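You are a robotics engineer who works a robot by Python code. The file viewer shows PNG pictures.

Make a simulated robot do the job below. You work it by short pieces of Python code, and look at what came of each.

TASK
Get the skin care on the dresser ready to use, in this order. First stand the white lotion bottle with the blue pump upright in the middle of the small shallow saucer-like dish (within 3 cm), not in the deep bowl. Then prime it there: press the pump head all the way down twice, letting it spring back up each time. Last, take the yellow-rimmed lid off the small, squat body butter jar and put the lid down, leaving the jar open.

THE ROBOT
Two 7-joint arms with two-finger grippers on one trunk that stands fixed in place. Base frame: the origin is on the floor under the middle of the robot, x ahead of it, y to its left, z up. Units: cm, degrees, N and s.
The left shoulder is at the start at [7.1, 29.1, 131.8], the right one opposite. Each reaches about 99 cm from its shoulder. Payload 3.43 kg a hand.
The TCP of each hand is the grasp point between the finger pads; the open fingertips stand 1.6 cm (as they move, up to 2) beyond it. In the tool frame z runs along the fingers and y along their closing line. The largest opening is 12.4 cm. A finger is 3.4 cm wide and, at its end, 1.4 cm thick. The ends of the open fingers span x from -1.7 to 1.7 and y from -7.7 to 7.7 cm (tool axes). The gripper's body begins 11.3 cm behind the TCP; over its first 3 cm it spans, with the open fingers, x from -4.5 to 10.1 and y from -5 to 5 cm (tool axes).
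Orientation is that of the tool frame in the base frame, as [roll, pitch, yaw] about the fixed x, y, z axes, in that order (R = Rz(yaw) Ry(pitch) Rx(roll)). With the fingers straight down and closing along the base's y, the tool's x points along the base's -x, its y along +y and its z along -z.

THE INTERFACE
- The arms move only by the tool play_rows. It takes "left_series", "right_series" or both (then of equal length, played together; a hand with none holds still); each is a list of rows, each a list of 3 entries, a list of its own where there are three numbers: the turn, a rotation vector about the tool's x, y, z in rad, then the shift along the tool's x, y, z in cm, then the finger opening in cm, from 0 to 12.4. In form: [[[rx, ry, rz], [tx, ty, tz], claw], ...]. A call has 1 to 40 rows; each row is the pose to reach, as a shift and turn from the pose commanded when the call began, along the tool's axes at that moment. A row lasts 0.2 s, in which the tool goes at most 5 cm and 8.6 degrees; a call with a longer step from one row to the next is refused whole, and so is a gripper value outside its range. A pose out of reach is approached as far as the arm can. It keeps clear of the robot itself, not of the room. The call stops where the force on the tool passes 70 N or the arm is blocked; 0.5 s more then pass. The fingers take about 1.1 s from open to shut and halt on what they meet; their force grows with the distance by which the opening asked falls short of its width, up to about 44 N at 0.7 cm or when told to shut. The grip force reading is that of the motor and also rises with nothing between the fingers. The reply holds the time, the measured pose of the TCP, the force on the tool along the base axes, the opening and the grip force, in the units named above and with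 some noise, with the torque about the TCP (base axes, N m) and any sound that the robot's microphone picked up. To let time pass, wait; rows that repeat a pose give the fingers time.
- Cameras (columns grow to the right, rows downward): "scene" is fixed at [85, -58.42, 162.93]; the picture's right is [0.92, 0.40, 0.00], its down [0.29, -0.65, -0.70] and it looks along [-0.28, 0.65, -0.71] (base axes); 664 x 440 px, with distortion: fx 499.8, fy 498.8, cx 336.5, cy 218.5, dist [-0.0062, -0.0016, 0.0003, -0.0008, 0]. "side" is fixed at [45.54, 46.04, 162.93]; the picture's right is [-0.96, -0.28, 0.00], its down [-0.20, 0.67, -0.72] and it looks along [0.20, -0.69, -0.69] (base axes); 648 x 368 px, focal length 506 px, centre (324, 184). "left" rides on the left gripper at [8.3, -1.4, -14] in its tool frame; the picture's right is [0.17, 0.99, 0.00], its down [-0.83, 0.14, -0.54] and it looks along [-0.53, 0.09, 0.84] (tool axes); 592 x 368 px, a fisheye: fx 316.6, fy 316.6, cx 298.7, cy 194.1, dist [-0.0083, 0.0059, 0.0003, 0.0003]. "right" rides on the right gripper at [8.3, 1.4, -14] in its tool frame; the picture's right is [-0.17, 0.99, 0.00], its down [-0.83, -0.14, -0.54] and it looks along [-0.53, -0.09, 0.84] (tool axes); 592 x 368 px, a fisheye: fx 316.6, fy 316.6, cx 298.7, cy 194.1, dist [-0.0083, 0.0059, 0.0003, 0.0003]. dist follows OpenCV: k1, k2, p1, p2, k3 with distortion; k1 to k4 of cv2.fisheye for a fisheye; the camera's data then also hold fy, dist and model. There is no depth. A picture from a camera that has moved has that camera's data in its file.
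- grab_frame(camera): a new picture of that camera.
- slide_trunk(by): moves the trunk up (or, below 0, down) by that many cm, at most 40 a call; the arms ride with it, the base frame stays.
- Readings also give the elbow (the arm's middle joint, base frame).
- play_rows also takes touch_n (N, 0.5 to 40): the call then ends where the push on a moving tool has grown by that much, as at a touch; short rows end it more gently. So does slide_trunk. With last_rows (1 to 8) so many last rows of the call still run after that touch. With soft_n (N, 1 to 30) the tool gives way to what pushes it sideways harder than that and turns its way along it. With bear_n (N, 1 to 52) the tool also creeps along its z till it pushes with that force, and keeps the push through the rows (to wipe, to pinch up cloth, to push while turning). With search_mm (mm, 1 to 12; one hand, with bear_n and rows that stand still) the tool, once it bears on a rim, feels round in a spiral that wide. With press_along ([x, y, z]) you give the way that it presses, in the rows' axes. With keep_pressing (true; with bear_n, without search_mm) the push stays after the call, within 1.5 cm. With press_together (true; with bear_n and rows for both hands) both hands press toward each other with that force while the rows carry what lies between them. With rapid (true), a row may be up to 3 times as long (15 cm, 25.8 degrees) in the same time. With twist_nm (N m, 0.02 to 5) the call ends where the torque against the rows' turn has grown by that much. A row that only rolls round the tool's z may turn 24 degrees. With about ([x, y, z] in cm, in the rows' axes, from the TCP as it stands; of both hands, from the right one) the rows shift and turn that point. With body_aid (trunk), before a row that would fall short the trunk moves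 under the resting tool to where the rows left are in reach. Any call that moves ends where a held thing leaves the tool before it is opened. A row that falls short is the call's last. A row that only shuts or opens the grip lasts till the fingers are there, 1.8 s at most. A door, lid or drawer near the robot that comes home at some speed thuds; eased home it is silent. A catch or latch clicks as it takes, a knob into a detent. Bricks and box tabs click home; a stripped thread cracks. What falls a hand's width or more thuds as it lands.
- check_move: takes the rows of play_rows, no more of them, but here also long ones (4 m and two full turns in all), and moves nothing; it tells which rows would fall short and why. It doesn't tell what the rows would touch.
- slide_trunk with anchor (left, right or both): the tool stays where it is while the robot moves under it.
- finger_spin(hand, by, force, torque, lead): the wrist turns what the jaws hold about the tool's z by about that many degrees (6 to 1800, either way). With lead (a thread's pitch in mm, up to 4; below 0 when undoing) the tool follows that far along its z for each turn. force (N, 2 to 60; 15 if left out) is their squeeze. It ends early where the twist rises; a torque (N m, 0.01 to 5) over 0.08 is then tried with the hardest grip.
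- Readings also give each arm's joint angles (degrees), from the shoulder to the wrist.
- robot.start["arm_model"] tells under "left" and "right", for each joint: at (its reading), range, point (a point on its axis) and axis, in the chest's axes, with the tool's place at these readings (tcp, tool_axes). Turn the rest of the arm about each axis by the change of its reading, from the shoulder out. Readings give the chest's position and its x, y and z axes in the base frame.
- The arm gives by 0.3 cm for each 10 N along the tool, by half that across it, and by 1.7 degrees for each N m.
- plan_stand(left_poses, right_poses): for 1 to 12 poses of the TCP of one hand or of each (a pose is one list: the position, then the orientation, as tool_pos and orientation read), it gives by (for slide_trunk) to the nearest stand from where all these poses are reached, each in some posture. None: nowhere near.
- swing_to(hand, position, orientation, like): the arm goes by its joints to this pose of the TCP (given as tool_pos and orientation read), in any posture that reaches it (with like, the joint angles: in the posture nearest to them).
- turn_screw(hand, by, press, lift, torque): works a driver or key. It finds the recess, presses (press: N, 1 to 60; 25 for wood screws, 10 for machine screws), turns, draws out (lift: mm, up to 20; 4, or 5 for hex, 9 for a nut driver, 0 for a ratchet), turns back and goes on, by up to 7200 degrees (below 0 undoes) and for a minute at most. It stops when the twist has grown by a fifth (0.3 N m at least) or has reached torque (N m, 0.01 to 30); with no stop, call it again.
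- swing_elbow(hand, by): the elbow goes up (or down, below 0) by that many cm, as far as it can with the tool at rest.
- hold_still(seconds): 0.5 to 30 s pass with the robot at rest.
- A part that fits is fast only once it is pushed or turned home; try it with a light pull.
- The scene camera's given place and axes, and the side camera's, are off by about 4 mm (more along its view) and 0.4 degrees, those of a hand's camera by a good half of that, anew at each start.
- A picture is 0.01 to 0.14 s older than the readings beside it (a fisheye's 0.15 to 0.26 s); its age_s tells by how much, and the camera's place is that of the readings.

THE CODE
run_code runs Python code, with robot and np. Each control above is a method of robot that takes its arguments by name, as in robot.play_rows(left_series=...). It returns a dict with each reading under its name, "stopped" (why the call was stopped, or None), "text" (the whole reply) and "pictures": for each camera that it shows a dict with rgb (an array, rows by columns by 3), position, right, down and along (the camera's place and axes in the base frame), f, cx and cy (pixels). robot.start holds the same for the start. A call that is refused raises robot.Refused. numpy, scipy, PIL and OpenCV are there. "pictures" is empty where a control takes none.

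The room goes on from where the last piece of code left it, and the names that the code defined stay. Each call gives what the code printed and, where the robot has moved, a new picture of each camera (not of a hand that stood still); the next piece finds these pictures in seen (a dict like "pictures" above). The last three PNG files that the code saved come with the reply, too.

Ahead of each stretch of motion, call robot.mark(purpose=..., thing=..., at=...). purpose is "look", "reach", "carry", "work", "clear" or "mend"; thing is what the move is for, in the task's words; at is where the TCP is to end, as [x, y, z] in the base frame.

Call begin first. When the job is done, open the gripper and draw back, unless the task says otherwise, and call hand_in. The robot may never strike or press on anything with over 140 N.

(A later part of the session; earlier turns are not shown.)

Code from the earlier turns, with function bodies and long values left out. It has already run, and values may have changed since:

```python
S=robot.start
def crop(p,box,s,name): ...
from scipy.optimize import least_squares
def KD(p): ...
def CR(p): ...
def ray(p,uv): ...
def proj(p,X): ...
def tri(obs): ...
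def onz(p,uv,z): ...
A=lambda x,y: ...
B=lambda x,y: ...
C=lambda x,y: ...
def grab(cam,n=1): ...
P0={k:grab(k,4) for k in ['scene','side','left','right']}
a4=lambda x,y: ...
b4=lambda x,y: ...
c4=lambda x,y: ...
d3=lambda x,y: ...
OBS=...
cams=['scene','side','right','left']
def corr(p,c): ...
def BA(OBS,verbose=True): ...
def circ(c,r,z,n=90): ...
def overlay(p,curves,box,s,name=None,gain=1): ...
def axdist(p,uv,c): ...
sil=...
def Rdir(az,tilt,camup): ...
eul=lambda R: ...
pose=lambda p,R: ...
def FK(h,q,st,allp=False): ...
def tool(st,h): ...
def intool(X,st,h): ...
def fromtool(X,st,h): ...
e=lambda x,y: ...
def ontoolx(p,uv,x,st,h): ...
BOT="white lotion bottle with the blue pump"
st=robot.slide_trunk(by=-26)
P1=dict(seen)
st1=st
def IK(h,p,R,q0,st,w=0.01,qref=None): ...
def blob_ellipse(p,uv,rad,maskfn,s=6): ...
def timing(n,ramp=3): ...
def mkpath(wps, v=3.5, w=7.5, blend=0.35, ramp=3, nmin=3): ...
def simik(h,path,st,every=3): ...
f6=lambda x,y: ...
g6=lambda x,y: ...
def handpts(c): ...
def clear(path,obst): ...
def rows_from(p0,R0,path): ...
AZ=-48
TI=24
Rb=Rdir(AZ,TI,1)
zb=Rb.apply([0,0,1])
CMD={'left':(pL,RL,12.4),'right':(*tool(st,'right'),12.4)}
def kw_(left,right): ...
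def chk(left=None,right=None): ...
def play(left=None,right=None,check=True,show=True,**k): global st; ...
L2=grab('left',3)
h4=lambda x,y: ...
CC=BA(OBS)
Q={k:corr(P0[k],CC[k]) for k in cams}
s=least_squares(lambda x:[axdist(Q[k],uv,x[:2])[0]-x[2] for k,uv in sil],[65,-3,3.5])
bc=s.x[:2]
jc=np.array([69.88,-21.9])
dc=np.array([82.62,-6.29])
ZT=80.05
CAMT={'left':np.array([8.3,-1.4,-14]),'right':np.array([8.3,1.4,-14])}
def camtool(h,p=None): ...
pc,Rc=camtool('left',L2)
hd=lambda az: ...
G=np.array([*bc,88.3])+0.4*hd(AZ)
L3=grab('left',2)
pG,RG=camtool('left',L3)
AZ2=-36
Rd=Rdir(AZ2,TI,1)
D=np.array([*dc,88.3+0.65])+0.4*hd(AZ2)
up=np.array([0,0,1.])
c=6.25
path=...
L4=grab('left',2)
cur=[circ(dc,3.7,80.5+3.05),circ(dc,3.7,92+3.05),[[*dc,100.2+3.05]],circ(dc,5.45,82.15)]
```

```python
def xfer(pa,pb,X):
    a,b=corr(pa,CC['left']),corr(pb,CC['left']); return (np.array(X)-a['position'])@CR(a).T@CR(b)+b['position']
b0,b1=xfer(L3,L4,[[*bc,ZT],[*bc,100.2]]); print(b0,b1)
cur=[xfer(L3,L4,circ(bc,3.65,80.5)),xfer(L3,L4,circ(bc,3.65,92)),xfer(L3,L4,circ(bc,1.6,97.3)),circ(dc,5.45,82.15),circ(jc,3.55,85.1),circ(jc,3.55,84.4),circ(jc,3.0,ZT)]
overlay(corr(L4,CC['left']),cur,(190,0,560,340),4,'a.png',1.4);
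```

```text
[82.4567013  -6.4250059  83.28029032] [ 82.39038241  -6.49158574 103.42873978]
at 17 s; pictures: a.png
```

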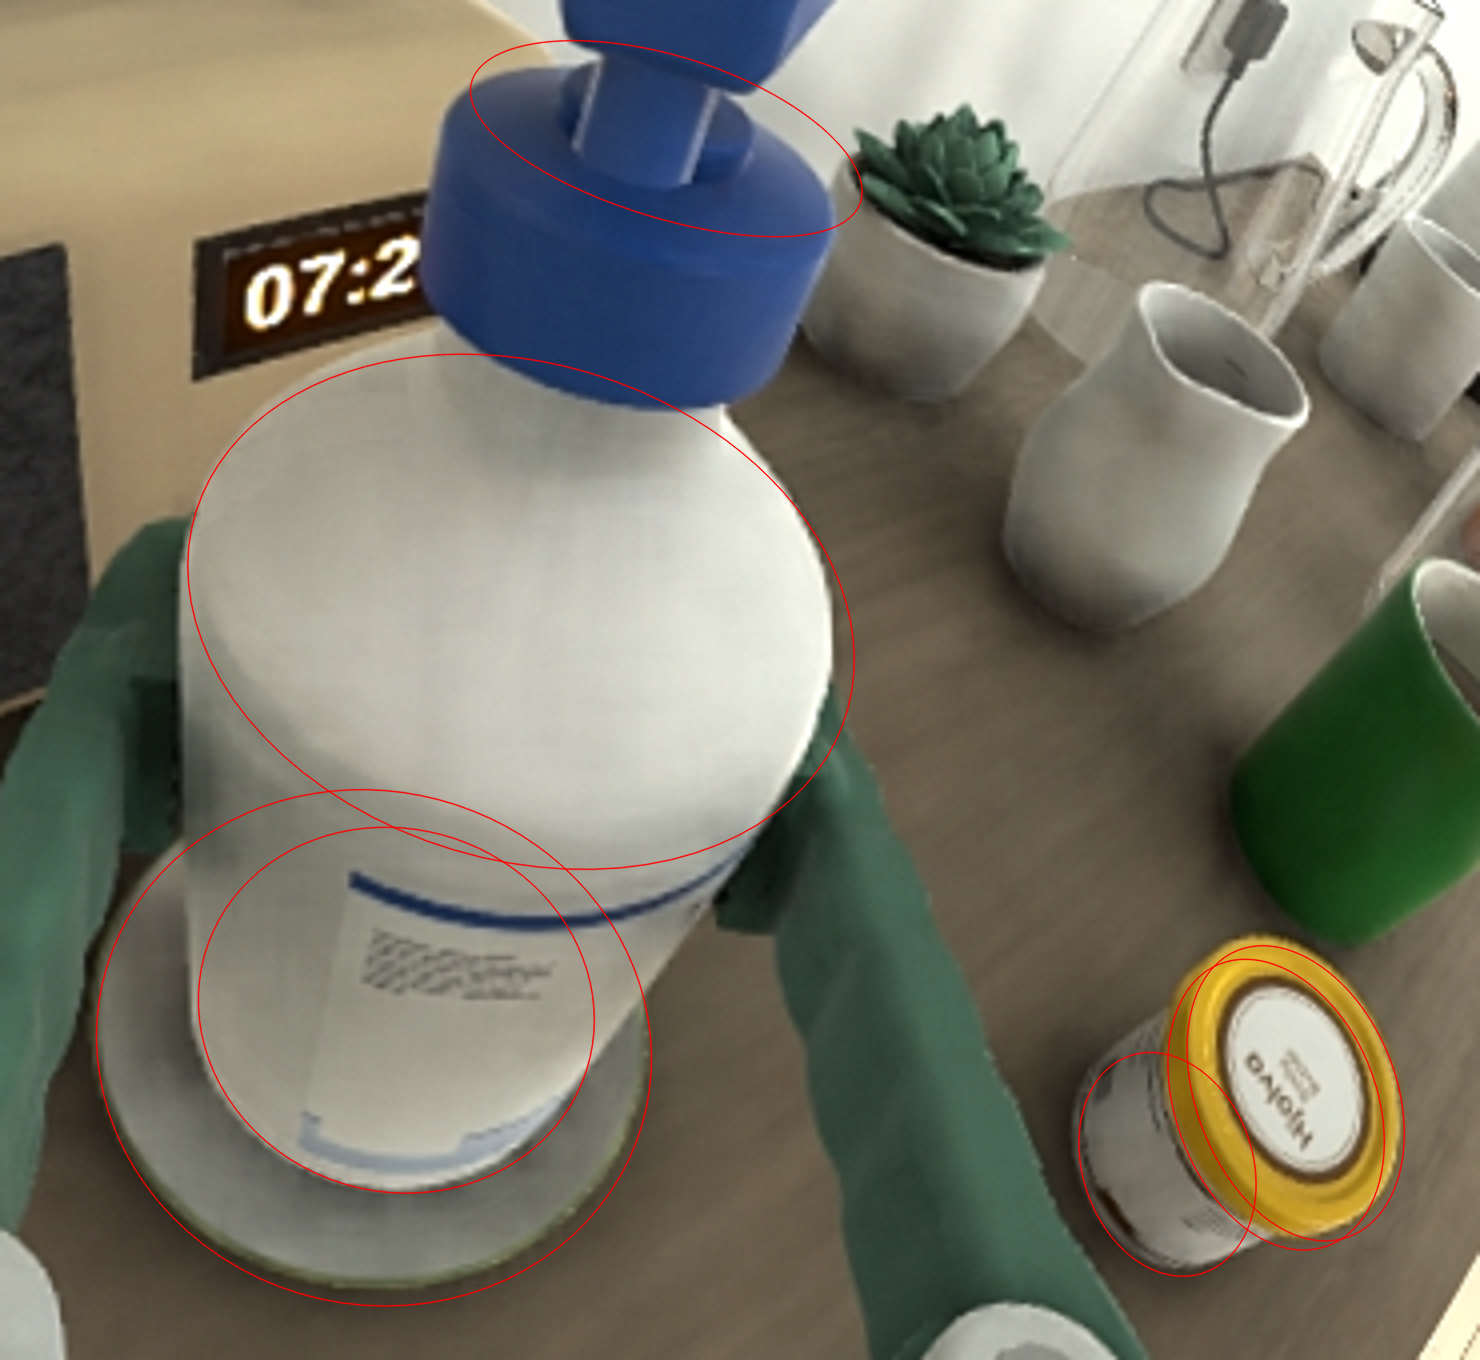

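```python
Rd2=Rdir(AZ2,TI+0.6,1); D2=D+np.array([0.3,-0.02,0])
path=[(D2+z*up,Rd2,c) for z in (1.9,1.4,0.95,0.6,0.35,0.15,0,-0.15,-0.3,-0.45,-0.6,-0.75)]
robot.mark(purpose="carry",thing=BOT,at=D2.round(1).tolist())
play(left=path,touch_n=4.0)
print(camtool('left')[0],D2)
cur=[circ(dc,3.65,80.5+.65),circ(dc,3.65,92+.65),[[*dc,100.2+.65]],circ(dc,5.45,82.15)]
overlay(corr(grab('scene',3),CC['scene']),cur,(370,220,510,380),6,'a.png');
```

```text
time: 19.9
left_tool_pos: [83.27, -6.67, 89.11]
left_orientation: [180.0, -65.9, -36.2]
left_contact_force: [-0.1, -0.6, -3.2]
left_torque: [-0.06, 0.0, 0.01]
left_opening: 6.95
left_gripper_force: 40.7
left_joint angles: [130.1, 17.4, -95.8, 86.6, -22.6, -29.4, -74.6]
left_elbow: [50.08, 37.92, 105.79]
right_tool_pos: [55.98, -26.29, 93.05]
right_orientation: [180.0, -12.8, 180.0]
right_contact_force: [0.6, 1.0, 0.7]
right_torque: [0.03, 0.03, 0.01]
right_opening: 12.38
right_gripper_force: 0.0
right_joint angles: [169.8, 27.5, -120.8, 96.8, -83.7, 44.5, 148.8]
right_elbow: [40.6, -44.37, 127.16]
left joints allow a turn about the tool's z of: [140.0, -260.0]
trunk travel left (down, up): [-21.2, 37.9]
chest position: [10.78, -0.02, 107.31]
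chest axes: [[0.7669, 0.0, -0.6417], [0.0, 1.0, 0.0], [0.6417, 0.0, 0.7669]]
stopped in row 10 (left hand): the force on the tool changed by as much as was asked; the commanded pose now lies on the row's line, as far along as the tool got
[83.35094165 -6.56584802 89.25684988] [83.2436068 -6.5451141 88.95     ]
at 20 s; pictures: scene, left, side, a.png
```

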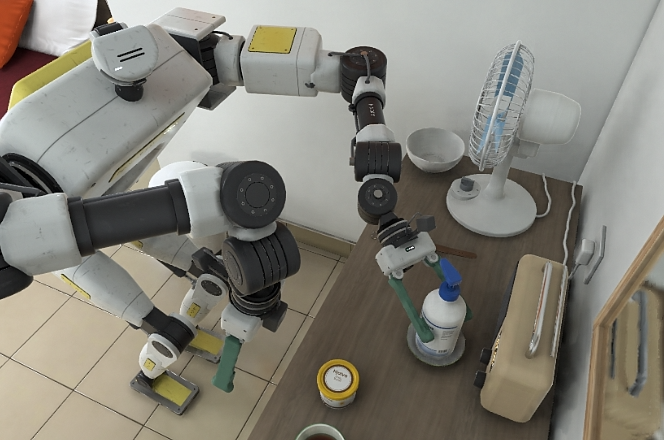

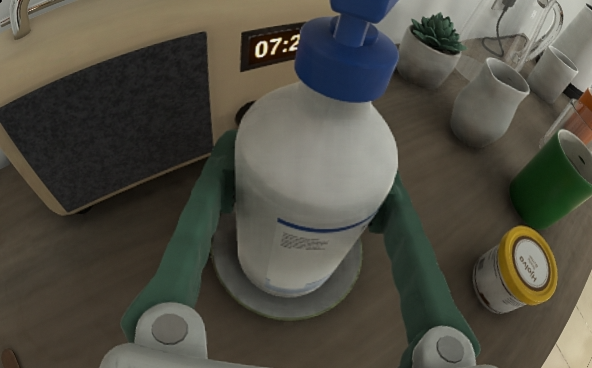

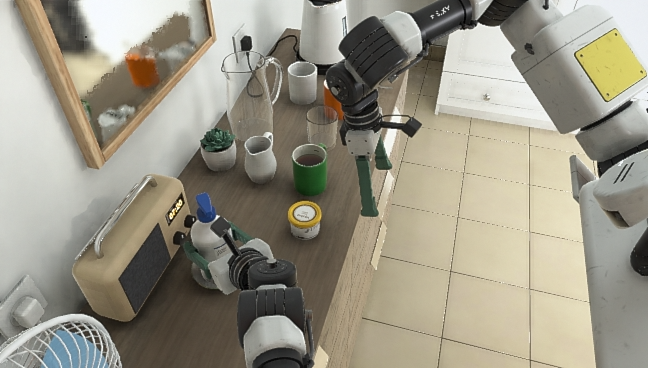

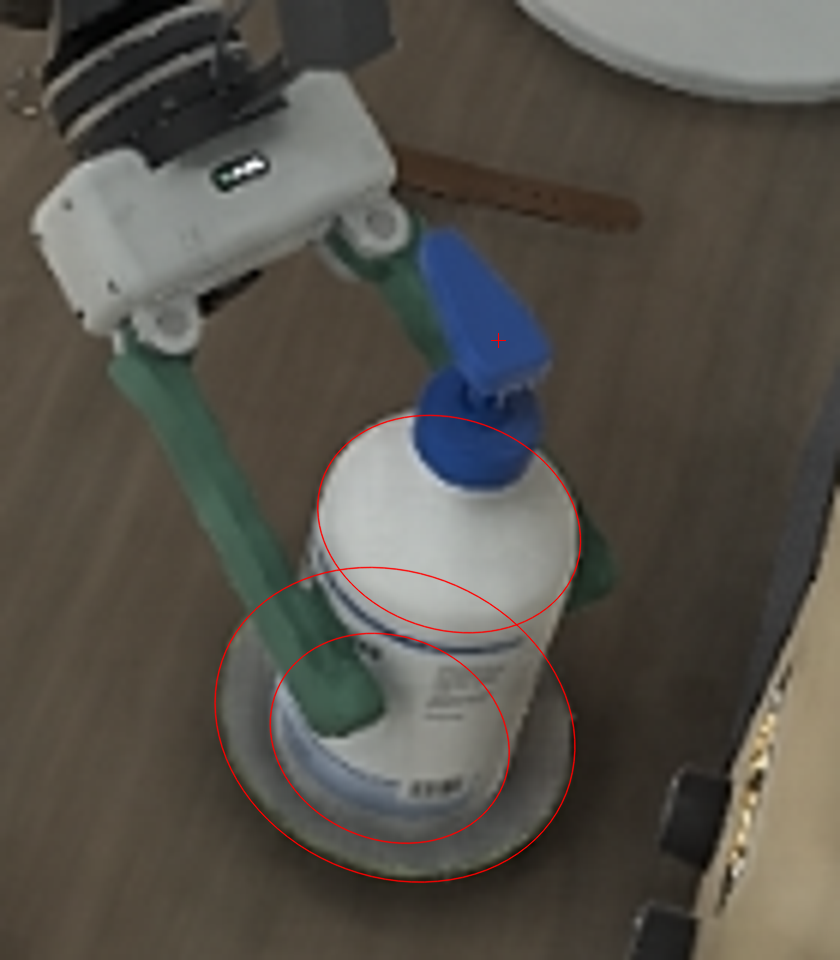

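```python
p0,R0,_=CMD['left']
robot.mark(purpose="clear",thing=BOT,at=(p0-.1*up).round(1).tolist())
play(left=[(p0-.1*up,R0,c),(p0-.1*up,R0,7.4),(p0-.1*up,R0,9.2)])
L5=grab('left',3); SC5=corr(grab('scene',4),CC['scene']); SD5=corr(grab('side',4),CC['side'])
cur=[circ(dc,3.65,80.5+.9),circ(dc,3.65,92+.9),[[*dc,100.2+.9]],circ(dc,5.45,82.15)]
overlay(SC5,cur,(390,240,490,380),8,'a.png')
overlay(SD5,cur,(175,180,245,250),14,'b.png');
```

```text
time: 21.6
left_tool_pos: [83.26, -6.86, 89.01]
left_orientation: [179.9, -65.9, -36.2]
left_contact_force: [-0.4, -0.3, 0.3]
left_mean force: [-0.17, 0.14, 0.01]
left_torque: [0.0, -0.02, 0.0]
left_opening: 9.2
left_gripper_force: 0.0
left_joint angles: [129.9, 17.4, -95.9, 86.5, -22.4, -29.4, -74.8]
left_elbow: [50.07, 37.47, 105.98]
right_tool_pos: [55.97, -26.28, 93.05]
right_orientation: [180.0, -12.8, 180.0]
right_contact_force: [-0.4, 0.0, 0.1]
right_mean force: [0.13, -0.21, 0.27]
right_torque: [-0.03, 0.01, 0.0]
right_opening: 12.38
right_gripper_force: 0.0
right_joint angles: [169.8, 27.5, -120.8, 96.8, -83.7, 44.5, 148.9]
right_elbow: [40.6, -44.37, 127.16]
left joints allow a turn about the tool's z of: [140.0, -260.0]
trunk travel left (down, up): [-21.2, 37.9]
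chest position: [10.76, -0.02, 107.32]
chest axes: [[0.7671, 0.0, -0.6416], [0.0, 1.0, 0.0], [0.6416, 0.0, 0.7671]]
at 22 s; pictures: scene, left, side, a.png, b.png
```

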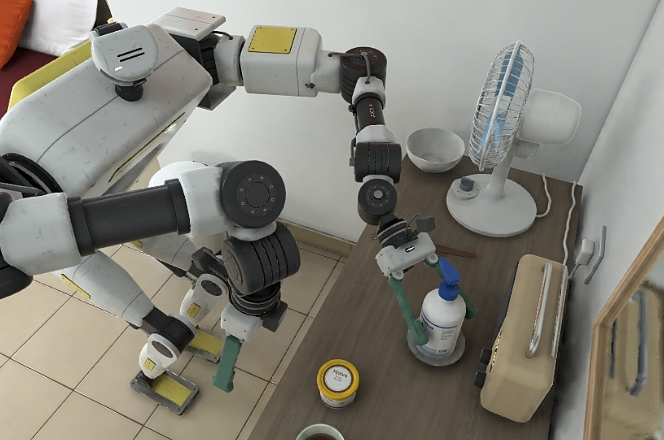

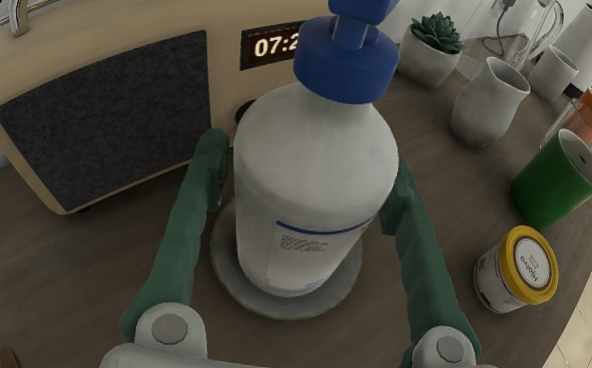

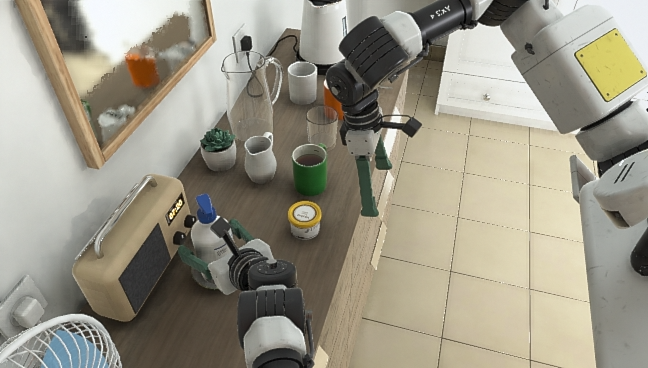

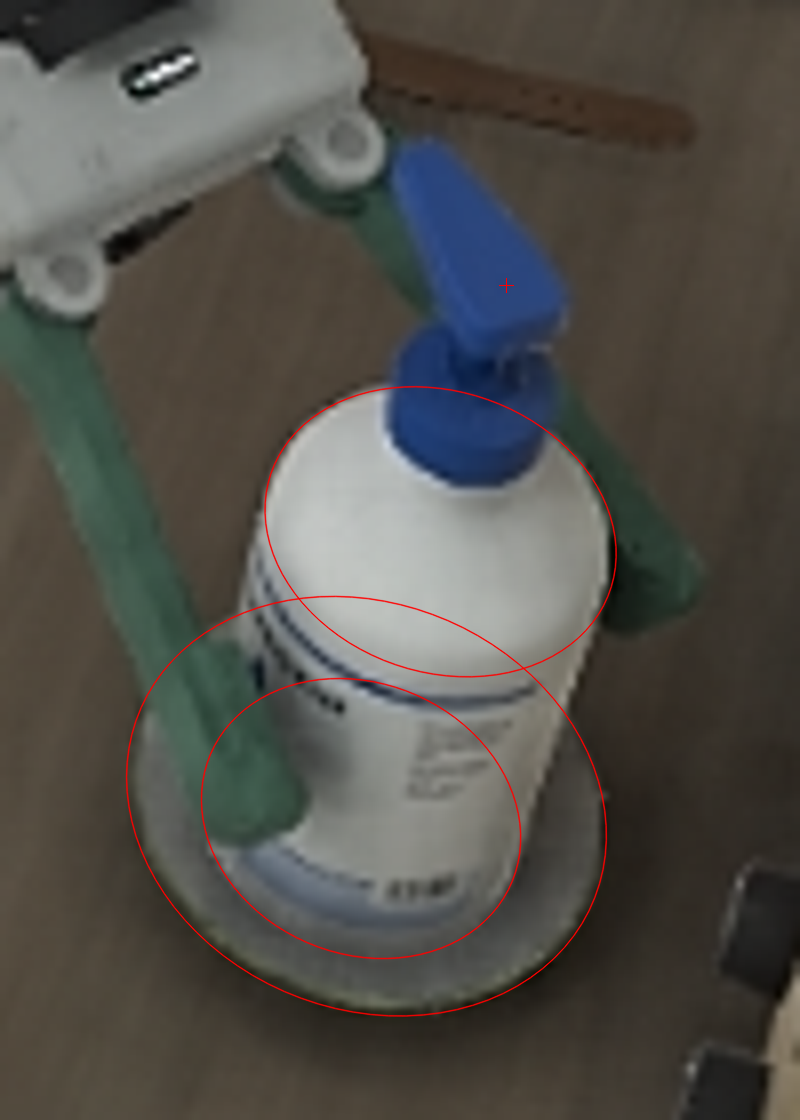

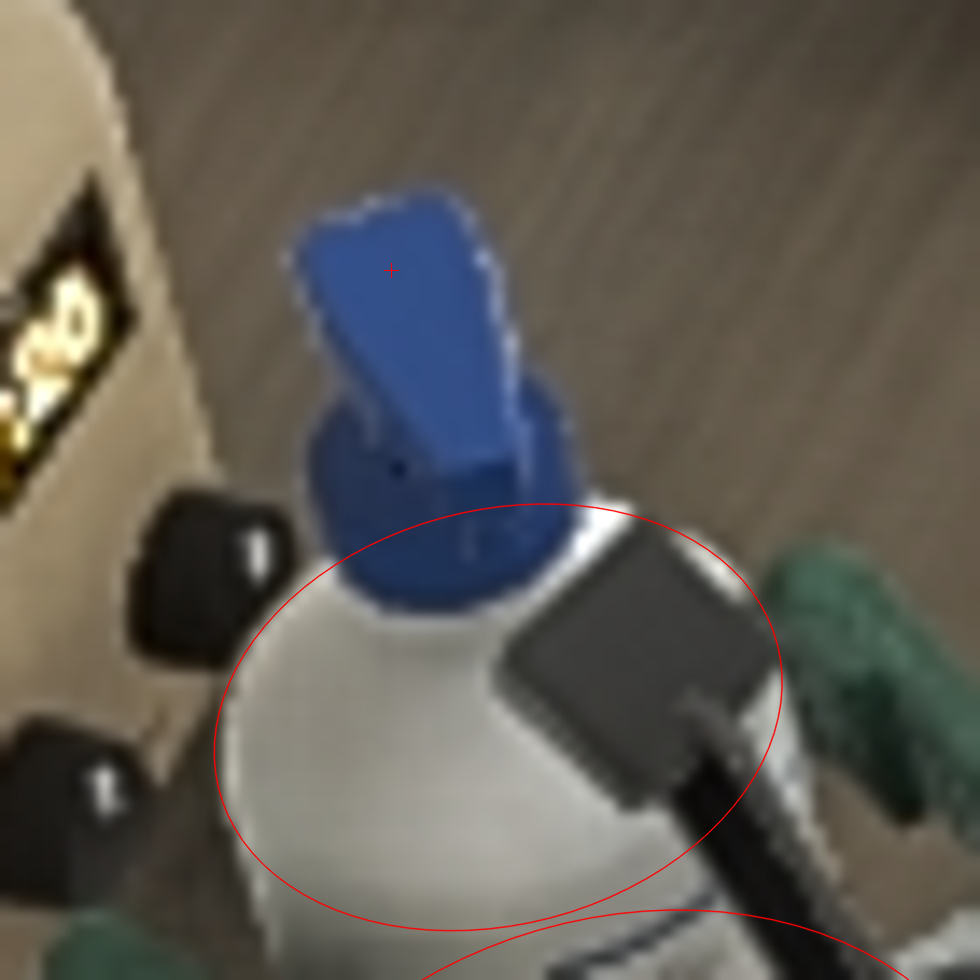

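```python
k8=lambda x,y:(390+x/8-.5,240+y/8-.5); m14=lambda x,y:(175+x/14-.5,180+y/14-.5)
print('corner',tri([(SC5,k8(565,295)),(SD5,m14(292,248))]),tri([(SC5,k8(483,335)),(SD5,m14(445,190))]),tri([(SC5,k8(420,143)),(SD5,m14(478,462))]))
Rp=Rdir(-45,42,1); H=np.array([*dc,104.9])
p0,R0,_=CMD['left']
path=mkpath([(p0,R0,9.2),(p0+7*up-1.5*hd(AZ2),Rdir(-38,29,1),9.2),(H-2*up-1.8*hd(-45),Rdir(-43,38,1),7.0),(H+.2*up-0.8*hd(-45),Rdir(-44.5,41,1),4.5),(H,Rp,0)],v=3)
print(len(path)); print([(p.round(1).tolist(),round(c_,1)) for p,R,c_ in path])
robot.mark(purpose="reach",thing="pump head",at=H.round(1).tolist())
play(left=path)
L6=grab('left',3); SC6=corr(grab('scene',4),CC['scene']); print(camtool('left',L6)[0])
cur=[circ(dc,3.65,92+.9),[[*dc,101.1]],circ(dc,1.15,101.1),circ(dc,5.45,82.15)]
overlay(SC6,cur,(410,210,490,310),10,'a.png')
overlay(corr(L6,CC['left']),cur+[[fromtool([0,0,0],st,'left')]],(200,100,420,330),5,'b.png',1.4);
```

```text
corner (array([ 83.79,  -6.17, 101.27]), [0.06, 0.06]) (array([ 82.54,  -7.7 , 101.15]), [0.02, 0.02]) (array([ 80.13,  -3.56, 101.24]), [0.01, 0.01])
11
[([83.2, -6.6, 89.6], 9.2), ([82.9, -6.4, 90.9], 9.2), ([82.6, -6.2, 93.1], 9.2), ([82.1, -5.8, 96.0], 9.2), ([81.8, -5.5, 98.9], 8.3), ([81.5, -5.2, 101.9], 7.3), ([81.8, -5.4, 104.2], 5.5), ([82.2, -5.9, 105.0], 3.2), ([82.4, -6.1, 105.0], 1.5), ([82.6, -6.2, 104.9], 0.4), ([82.6, -6.3, 104.9], 0.0)]
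time: 24.1
left_tool_pos: [82.65, -6.28, 104.91]
left_orientation: [179.9, -48.1, -44.9]
left_contact_force: [-0.6, -1.0, 0.3]
left_torque: [-0.02, -0.02, 0.01]
left_opening: 0.0
left_gripper_force: 38.2
left_joint angles: [149.9, 8.2, -87.2, 63.9, -56.8, 3.5, -72.5]
left_elbow: [48.5, 31.46, 119.5]
right_tool_pos: [55.97, -26.26, 93.07]
right_orientation: [180.0, -12.8, 180.0]
right_contact_force: [0.3, -1.1, -0.7]
right_torque: [-0.01, -0.01, -0.01]
right_opening: 12.38
right_gripper_force: 0.1
right_joint angles: [169.8, 27.5, -120.8, 96.8, -83.7, 44.5, 148.8]
right_elbow: [40.6, -44.37, 127.16]
left joints allow a turn about the tool's z of: [130.0, -270.0]
trunk travel left (down, up): [-21.2, 37.9]
chest position: [10.76, 0.0, 107.32]
chest axes: [[0.7671, -0.0002, -0.6416], [0.0, 1.0, -0.0002], [0.6416, 0.0002, 0.7671]]
[ 82.77805645  -6.32047101 104.89420445]
at 24 s; pictures: scene, left, side, a.png, b.png
```

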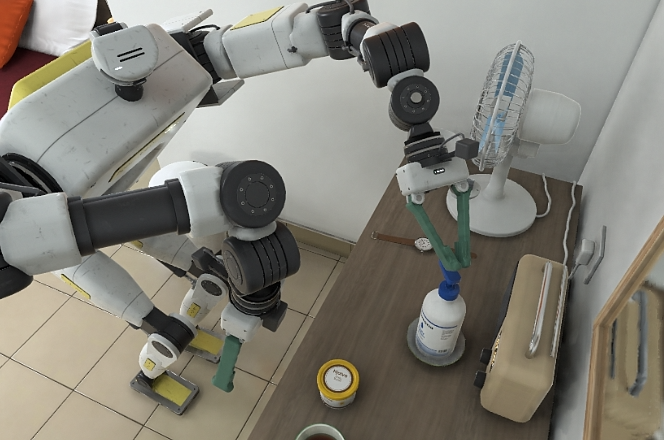

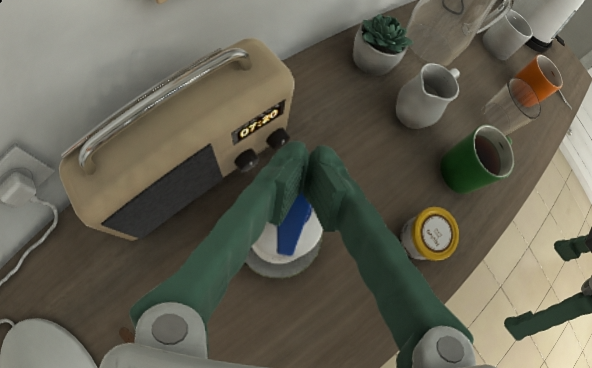

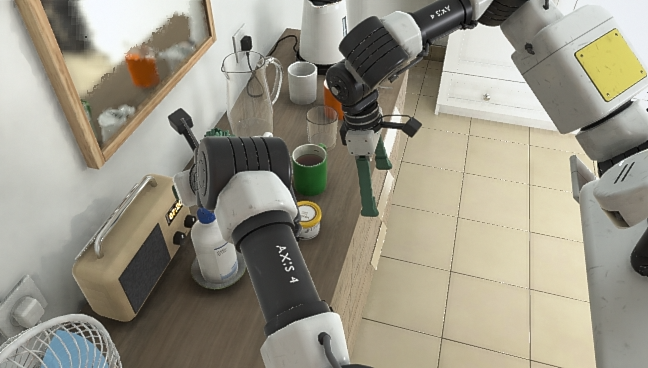

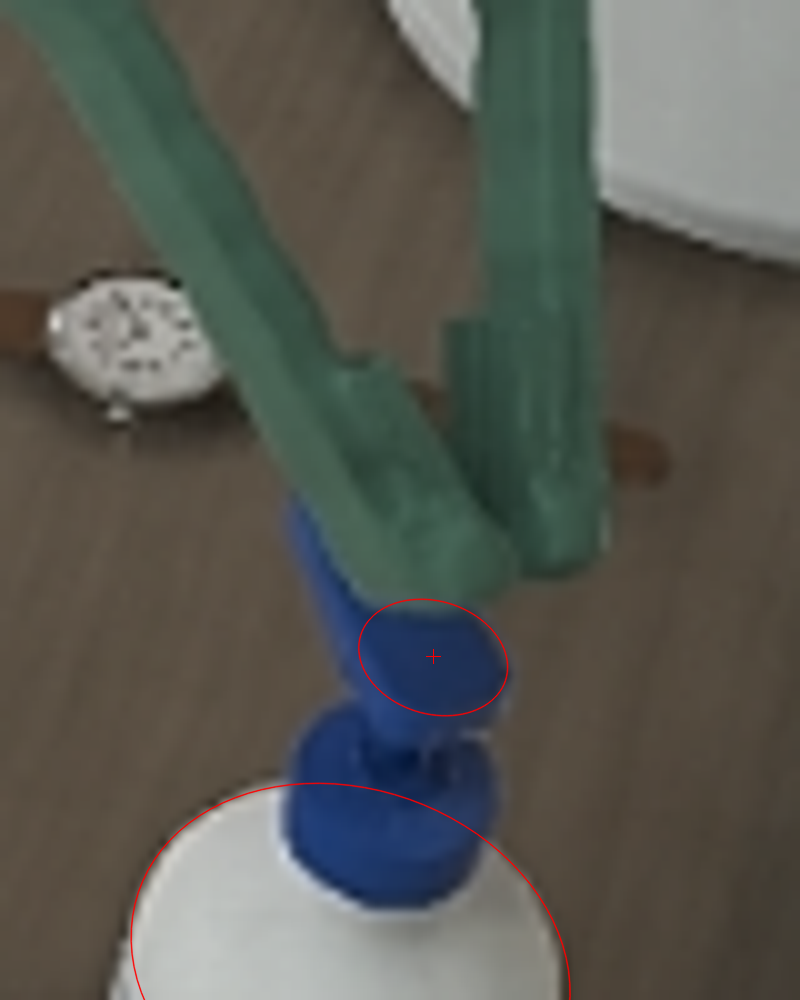

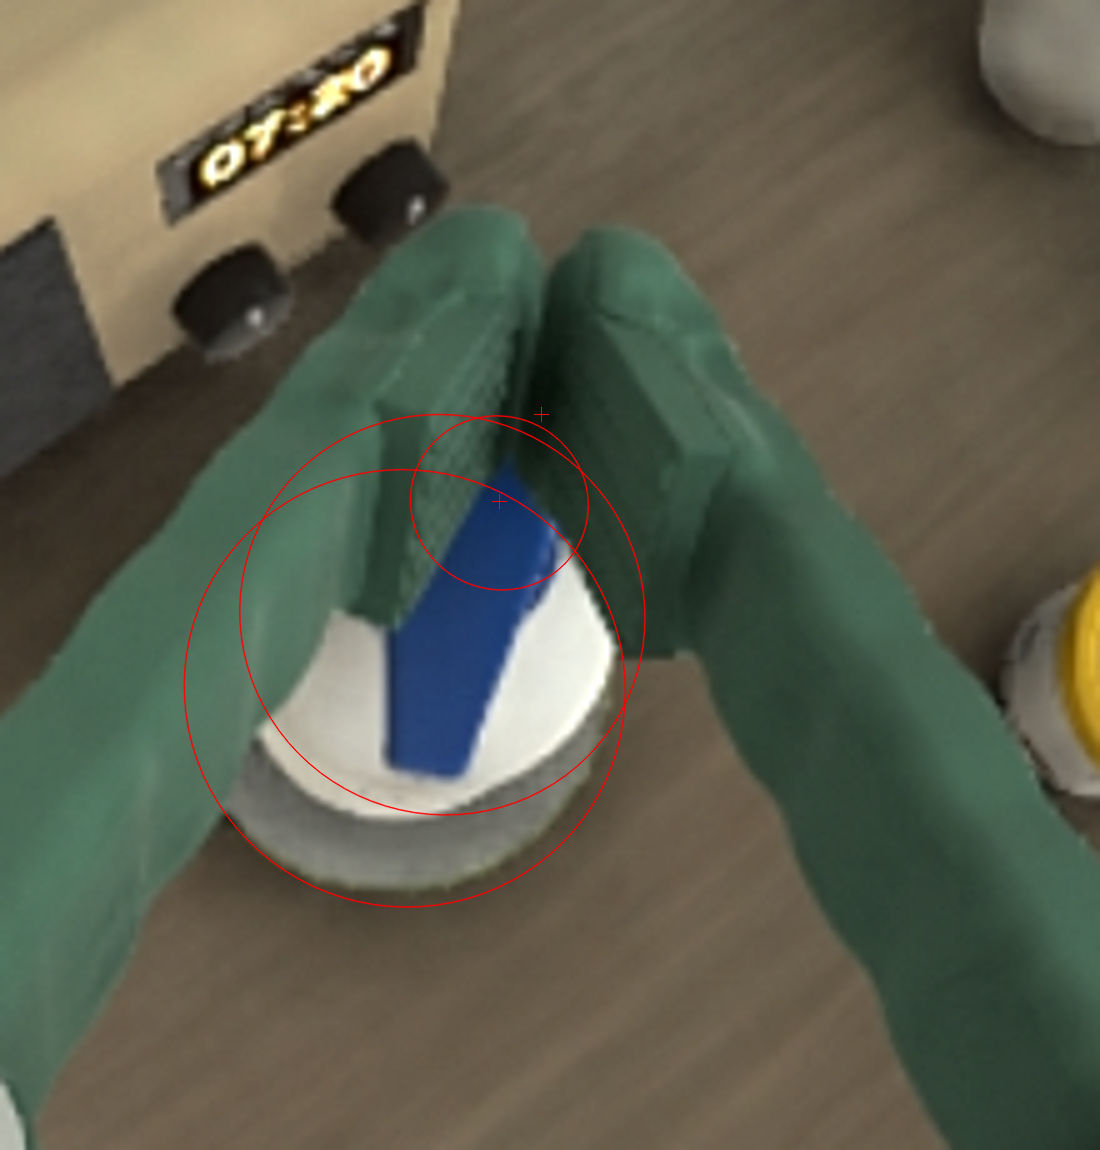

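```python
def pp(z):
    return np.array([dc[0]-0.13,dc[1]+0.13,z])+hd(-45)*np.clip((103.25-z)*0.08,0,.25)
robot.mark(purpose="work",thing="pump head",at=pp(101.2).round(1).tolist())
LOG=[]
def rec(z):
    LOG.append((z,st['left_tool_pos'],st['left_contact_force'],st['left_torque'],st['stopped'])); print(LOG[-1],[l for l in st['text'].split('\n') if 'sound' in l or 'heard' in l])
play(left=[(pp(z),Rp,0) for z in (104.5,104.0,103.55,103.15,102.8,102.5,102.2,102.0)],touch_n=38,show=False); rec(102.0)
if not st['stopped'] and st['left_contact_force'][2]<24:
    play(left=[(pp(z),Rp,0) for z in (101.75,101.5)],show=False); rec(101.5)
overlay(corr(grab('scene',3),CC['scene']),cur,(410,210,490,310),10,'a.png');
```

```text
(102.0, [82.41, -6.24, 102.59], [-0.1, 0.9, 8.0], [0.03, -0.01, 0.0], None) []
(101.5, [82.53, -6.26, 102.25], [-0.5, 1.5, 10.4], [0.04, 0.0, 0.02], None) []
at 27 s; pictures: scene, left, side, a.png
```

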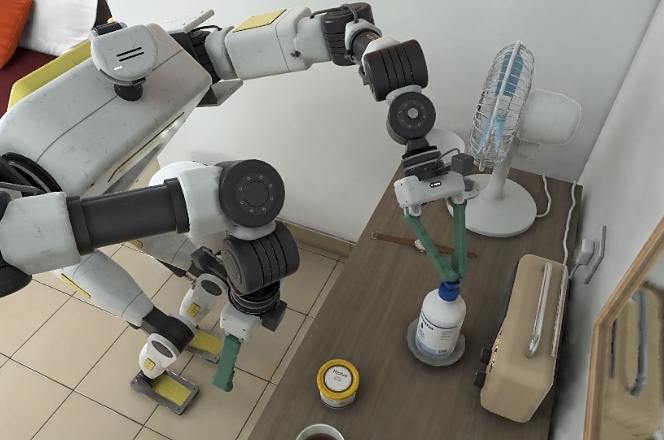

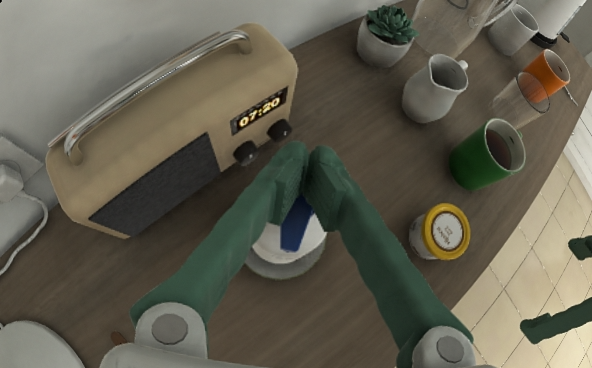

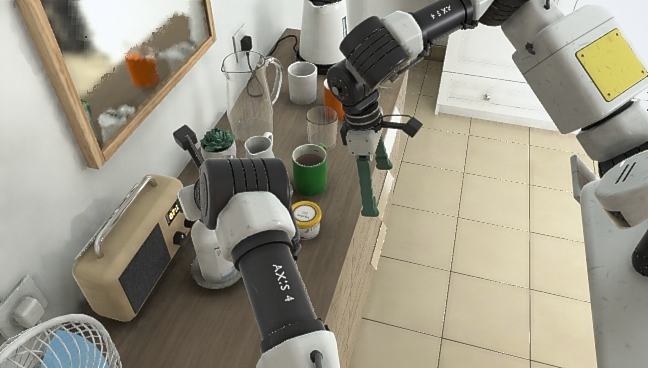

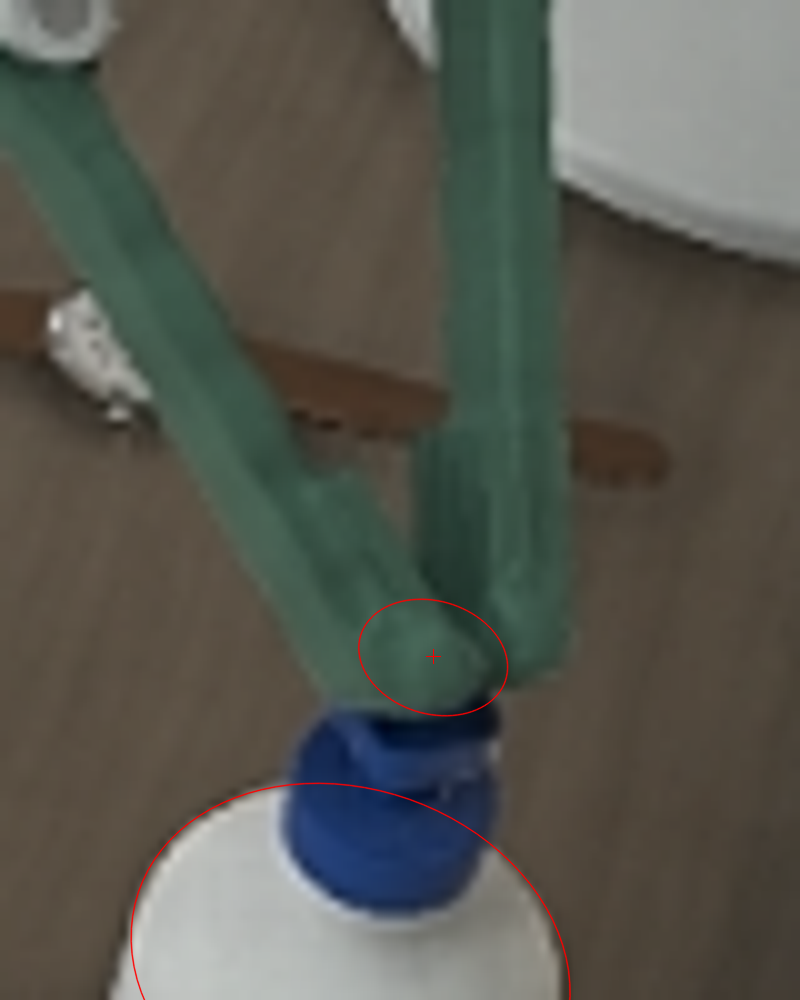

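```python
print(camtool('left')[0])
play(left=[(pp(z),Rp,0) for z in (101.25,101.0,100.75,100.5)],show=False); rec(100.5); print(camtool('left')[0])
SC7=corr(grab('scene',3),CC['scene'])
overlay(SC7,cur,(410,210,490,310),10,'a.png');
```

```text
[ 82.59414359  -6.25180045 102.31830887]
(100.5, [82.5, -6.29, 102.01], [-0.7, 2.0, 20.3], [0.04, -0.03, -0.01], None) []
[ 82.51300893  -6.28893576 101.91901394]
at 28 s; pictures: scene, left, side, a.png
```

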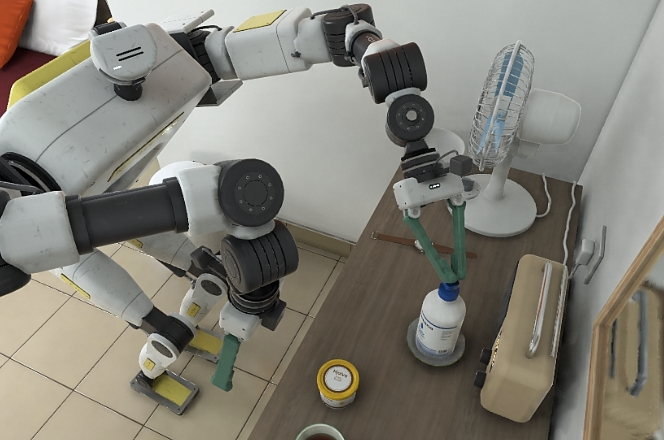

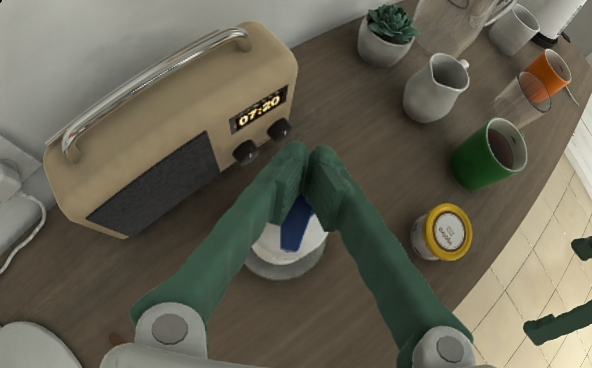

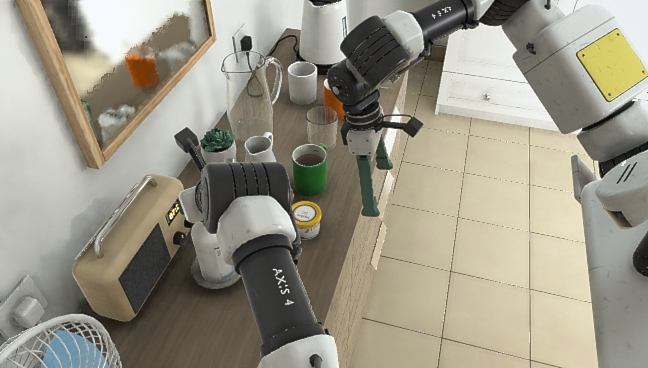

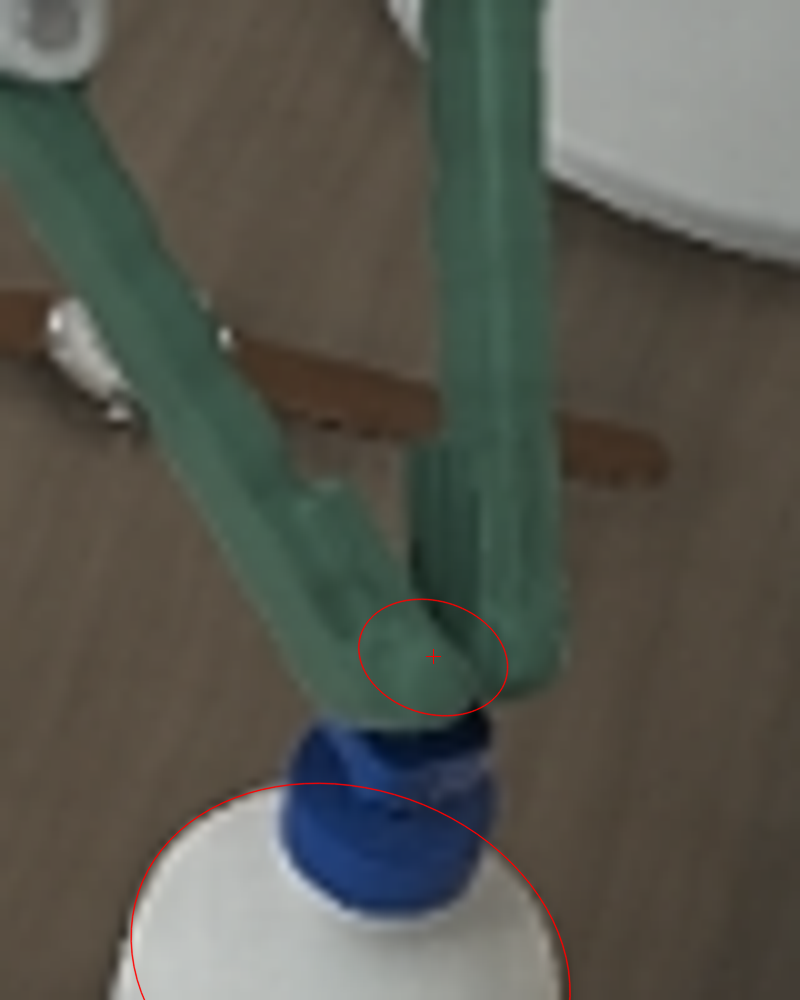

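```python
zb_=camtool('left')[0][2]
play(left=[(pp(z),Rp,0) for z in (100.25,100.0)],show=False); rec(100.0); z2=camtool('left')[0][2]; print(zb_,z2)
if zb_-z2<0.15:
    play(left=[(pp(z),Rp,0) for z in (100.5,101.3,102.2,103.1,103.8,104.1)],show=False); rec(104.1)
overlay(corr(grab('scene',3),CC['scene']),cur,(410,210,490,310),10,'a.png');
```

```text
(100.0, [82.56, -6.26, 101.97], [0.1, 1.6, 27.9], [0.04, -0.02, 0.02], None) []
101.91901393718358 101.8643881779116
(104.1, [82.46, -6.27, 104.17], [-0.2, -0.1, -0.2], [0.04, -0.01, 0.04], None) []
at 30 s; pictures: scene, left, side, a.png
```

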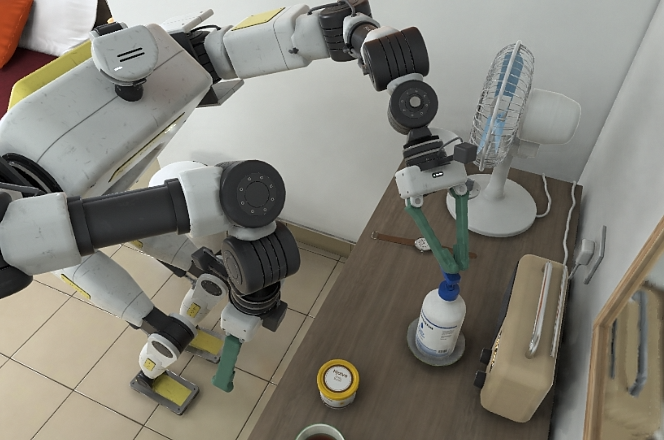

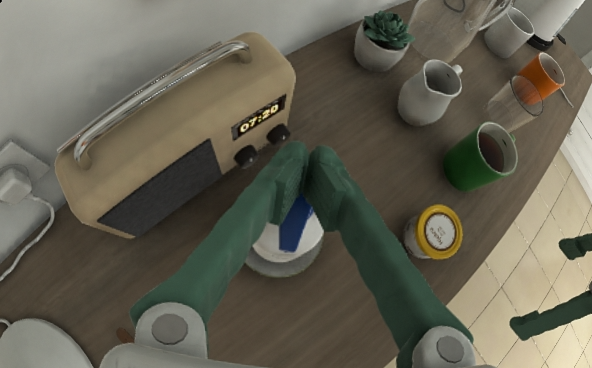

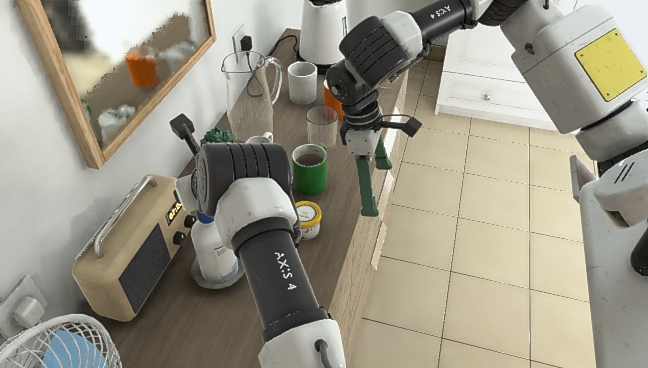

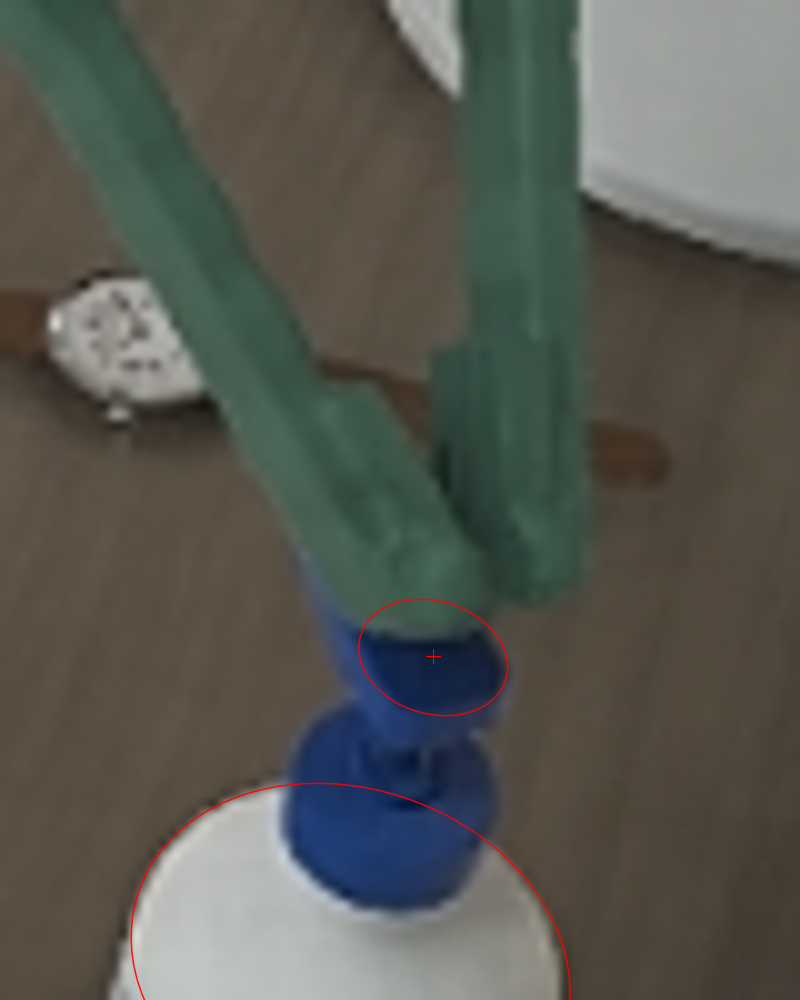

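```python
robot.mark(purpose="work",thing="pump head",at=pp(101.9).round(1).tolist())
play(left=[(pp(z),Rp,0) for z in (103.8,103.35,102.9,102.4,101.9,101.4,100.9,100.5,100.2,100.05)],show=False); rec(100.05); z3=camtool('left')[0][2]; print(z3)
if z3<102.0:
    robot.mark(purpose="clear",thing="pump head",at=pp(104.6).round(1).tolist())
    play(left=[(pp(z),Rp,0) for z in (100.5,101.3,102.2,103.1,104.0,104.6)],show=False); rec(104.6)
overlay(corr(grab('scene',3),CC['scene']),cur,(400,210,500,380),7,'a.png')
L8=grab('left',3); R8=grab('right',4)
crop(L8,(385,190,485,280),10,'b.png'); print(st['text'])
```

```text
(100.05, [82.38, -6.29, 101.94], [-0.7, 2.1, 26.6], [0.07, 0.01, -0.02], None) []
101.87690099780995
(104.6, [82.46, -6.22, 104.53], [-0.3, 0.5, -0.1], [-0.02, 0.04, 0.02], None) []
time: 33.6
left_tool_pos: [82.46, -6.22, 104.53]
left_orientation: [180.0, -48.0, -44.9]
left_contact_force: [-0.3, 0.5, -0.1]
left_torque: [-0.02, 0.04, 0.02]
left_opening: 0.0
left_gripper_force: 37.8
left_joint angles: [149.2, 8.6, -86.3, 64.7, -57.2, 2.5, -72.7]
left_elbow: [49.12, 31.63, 118.79]
right_tool_pos: [55.98, -26.18, 93.01]
right_orientation: [-179.9, -12.7, -180.0]
right_contact_force: [-0.6, 1.2, -0.9]
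right_torque: [-0.03, 0.01, 0.0]
right_opening: 12.38
right_gripper_force: 0.1
right_joint angles: [169.8, 27.5, -120.7, 96.8, -83.8, 44.5, 148.8]
right_elbow: [40.58, -44.6, 127.27]
left joints allow a turn about the tool's z of: [130.0, -270.0]
trunk travel left (down, up): [-21.2, 37.9]
chest position: [10.81, 0.04, 107.23]
chest axes: [[0.7671, 0.0, -0.6416], [0.0, 1.0, 0.0], [0.6416, 0.0, 0.7671]]
at 34 s; pictures: scene, left, side, a.png, b.png
```

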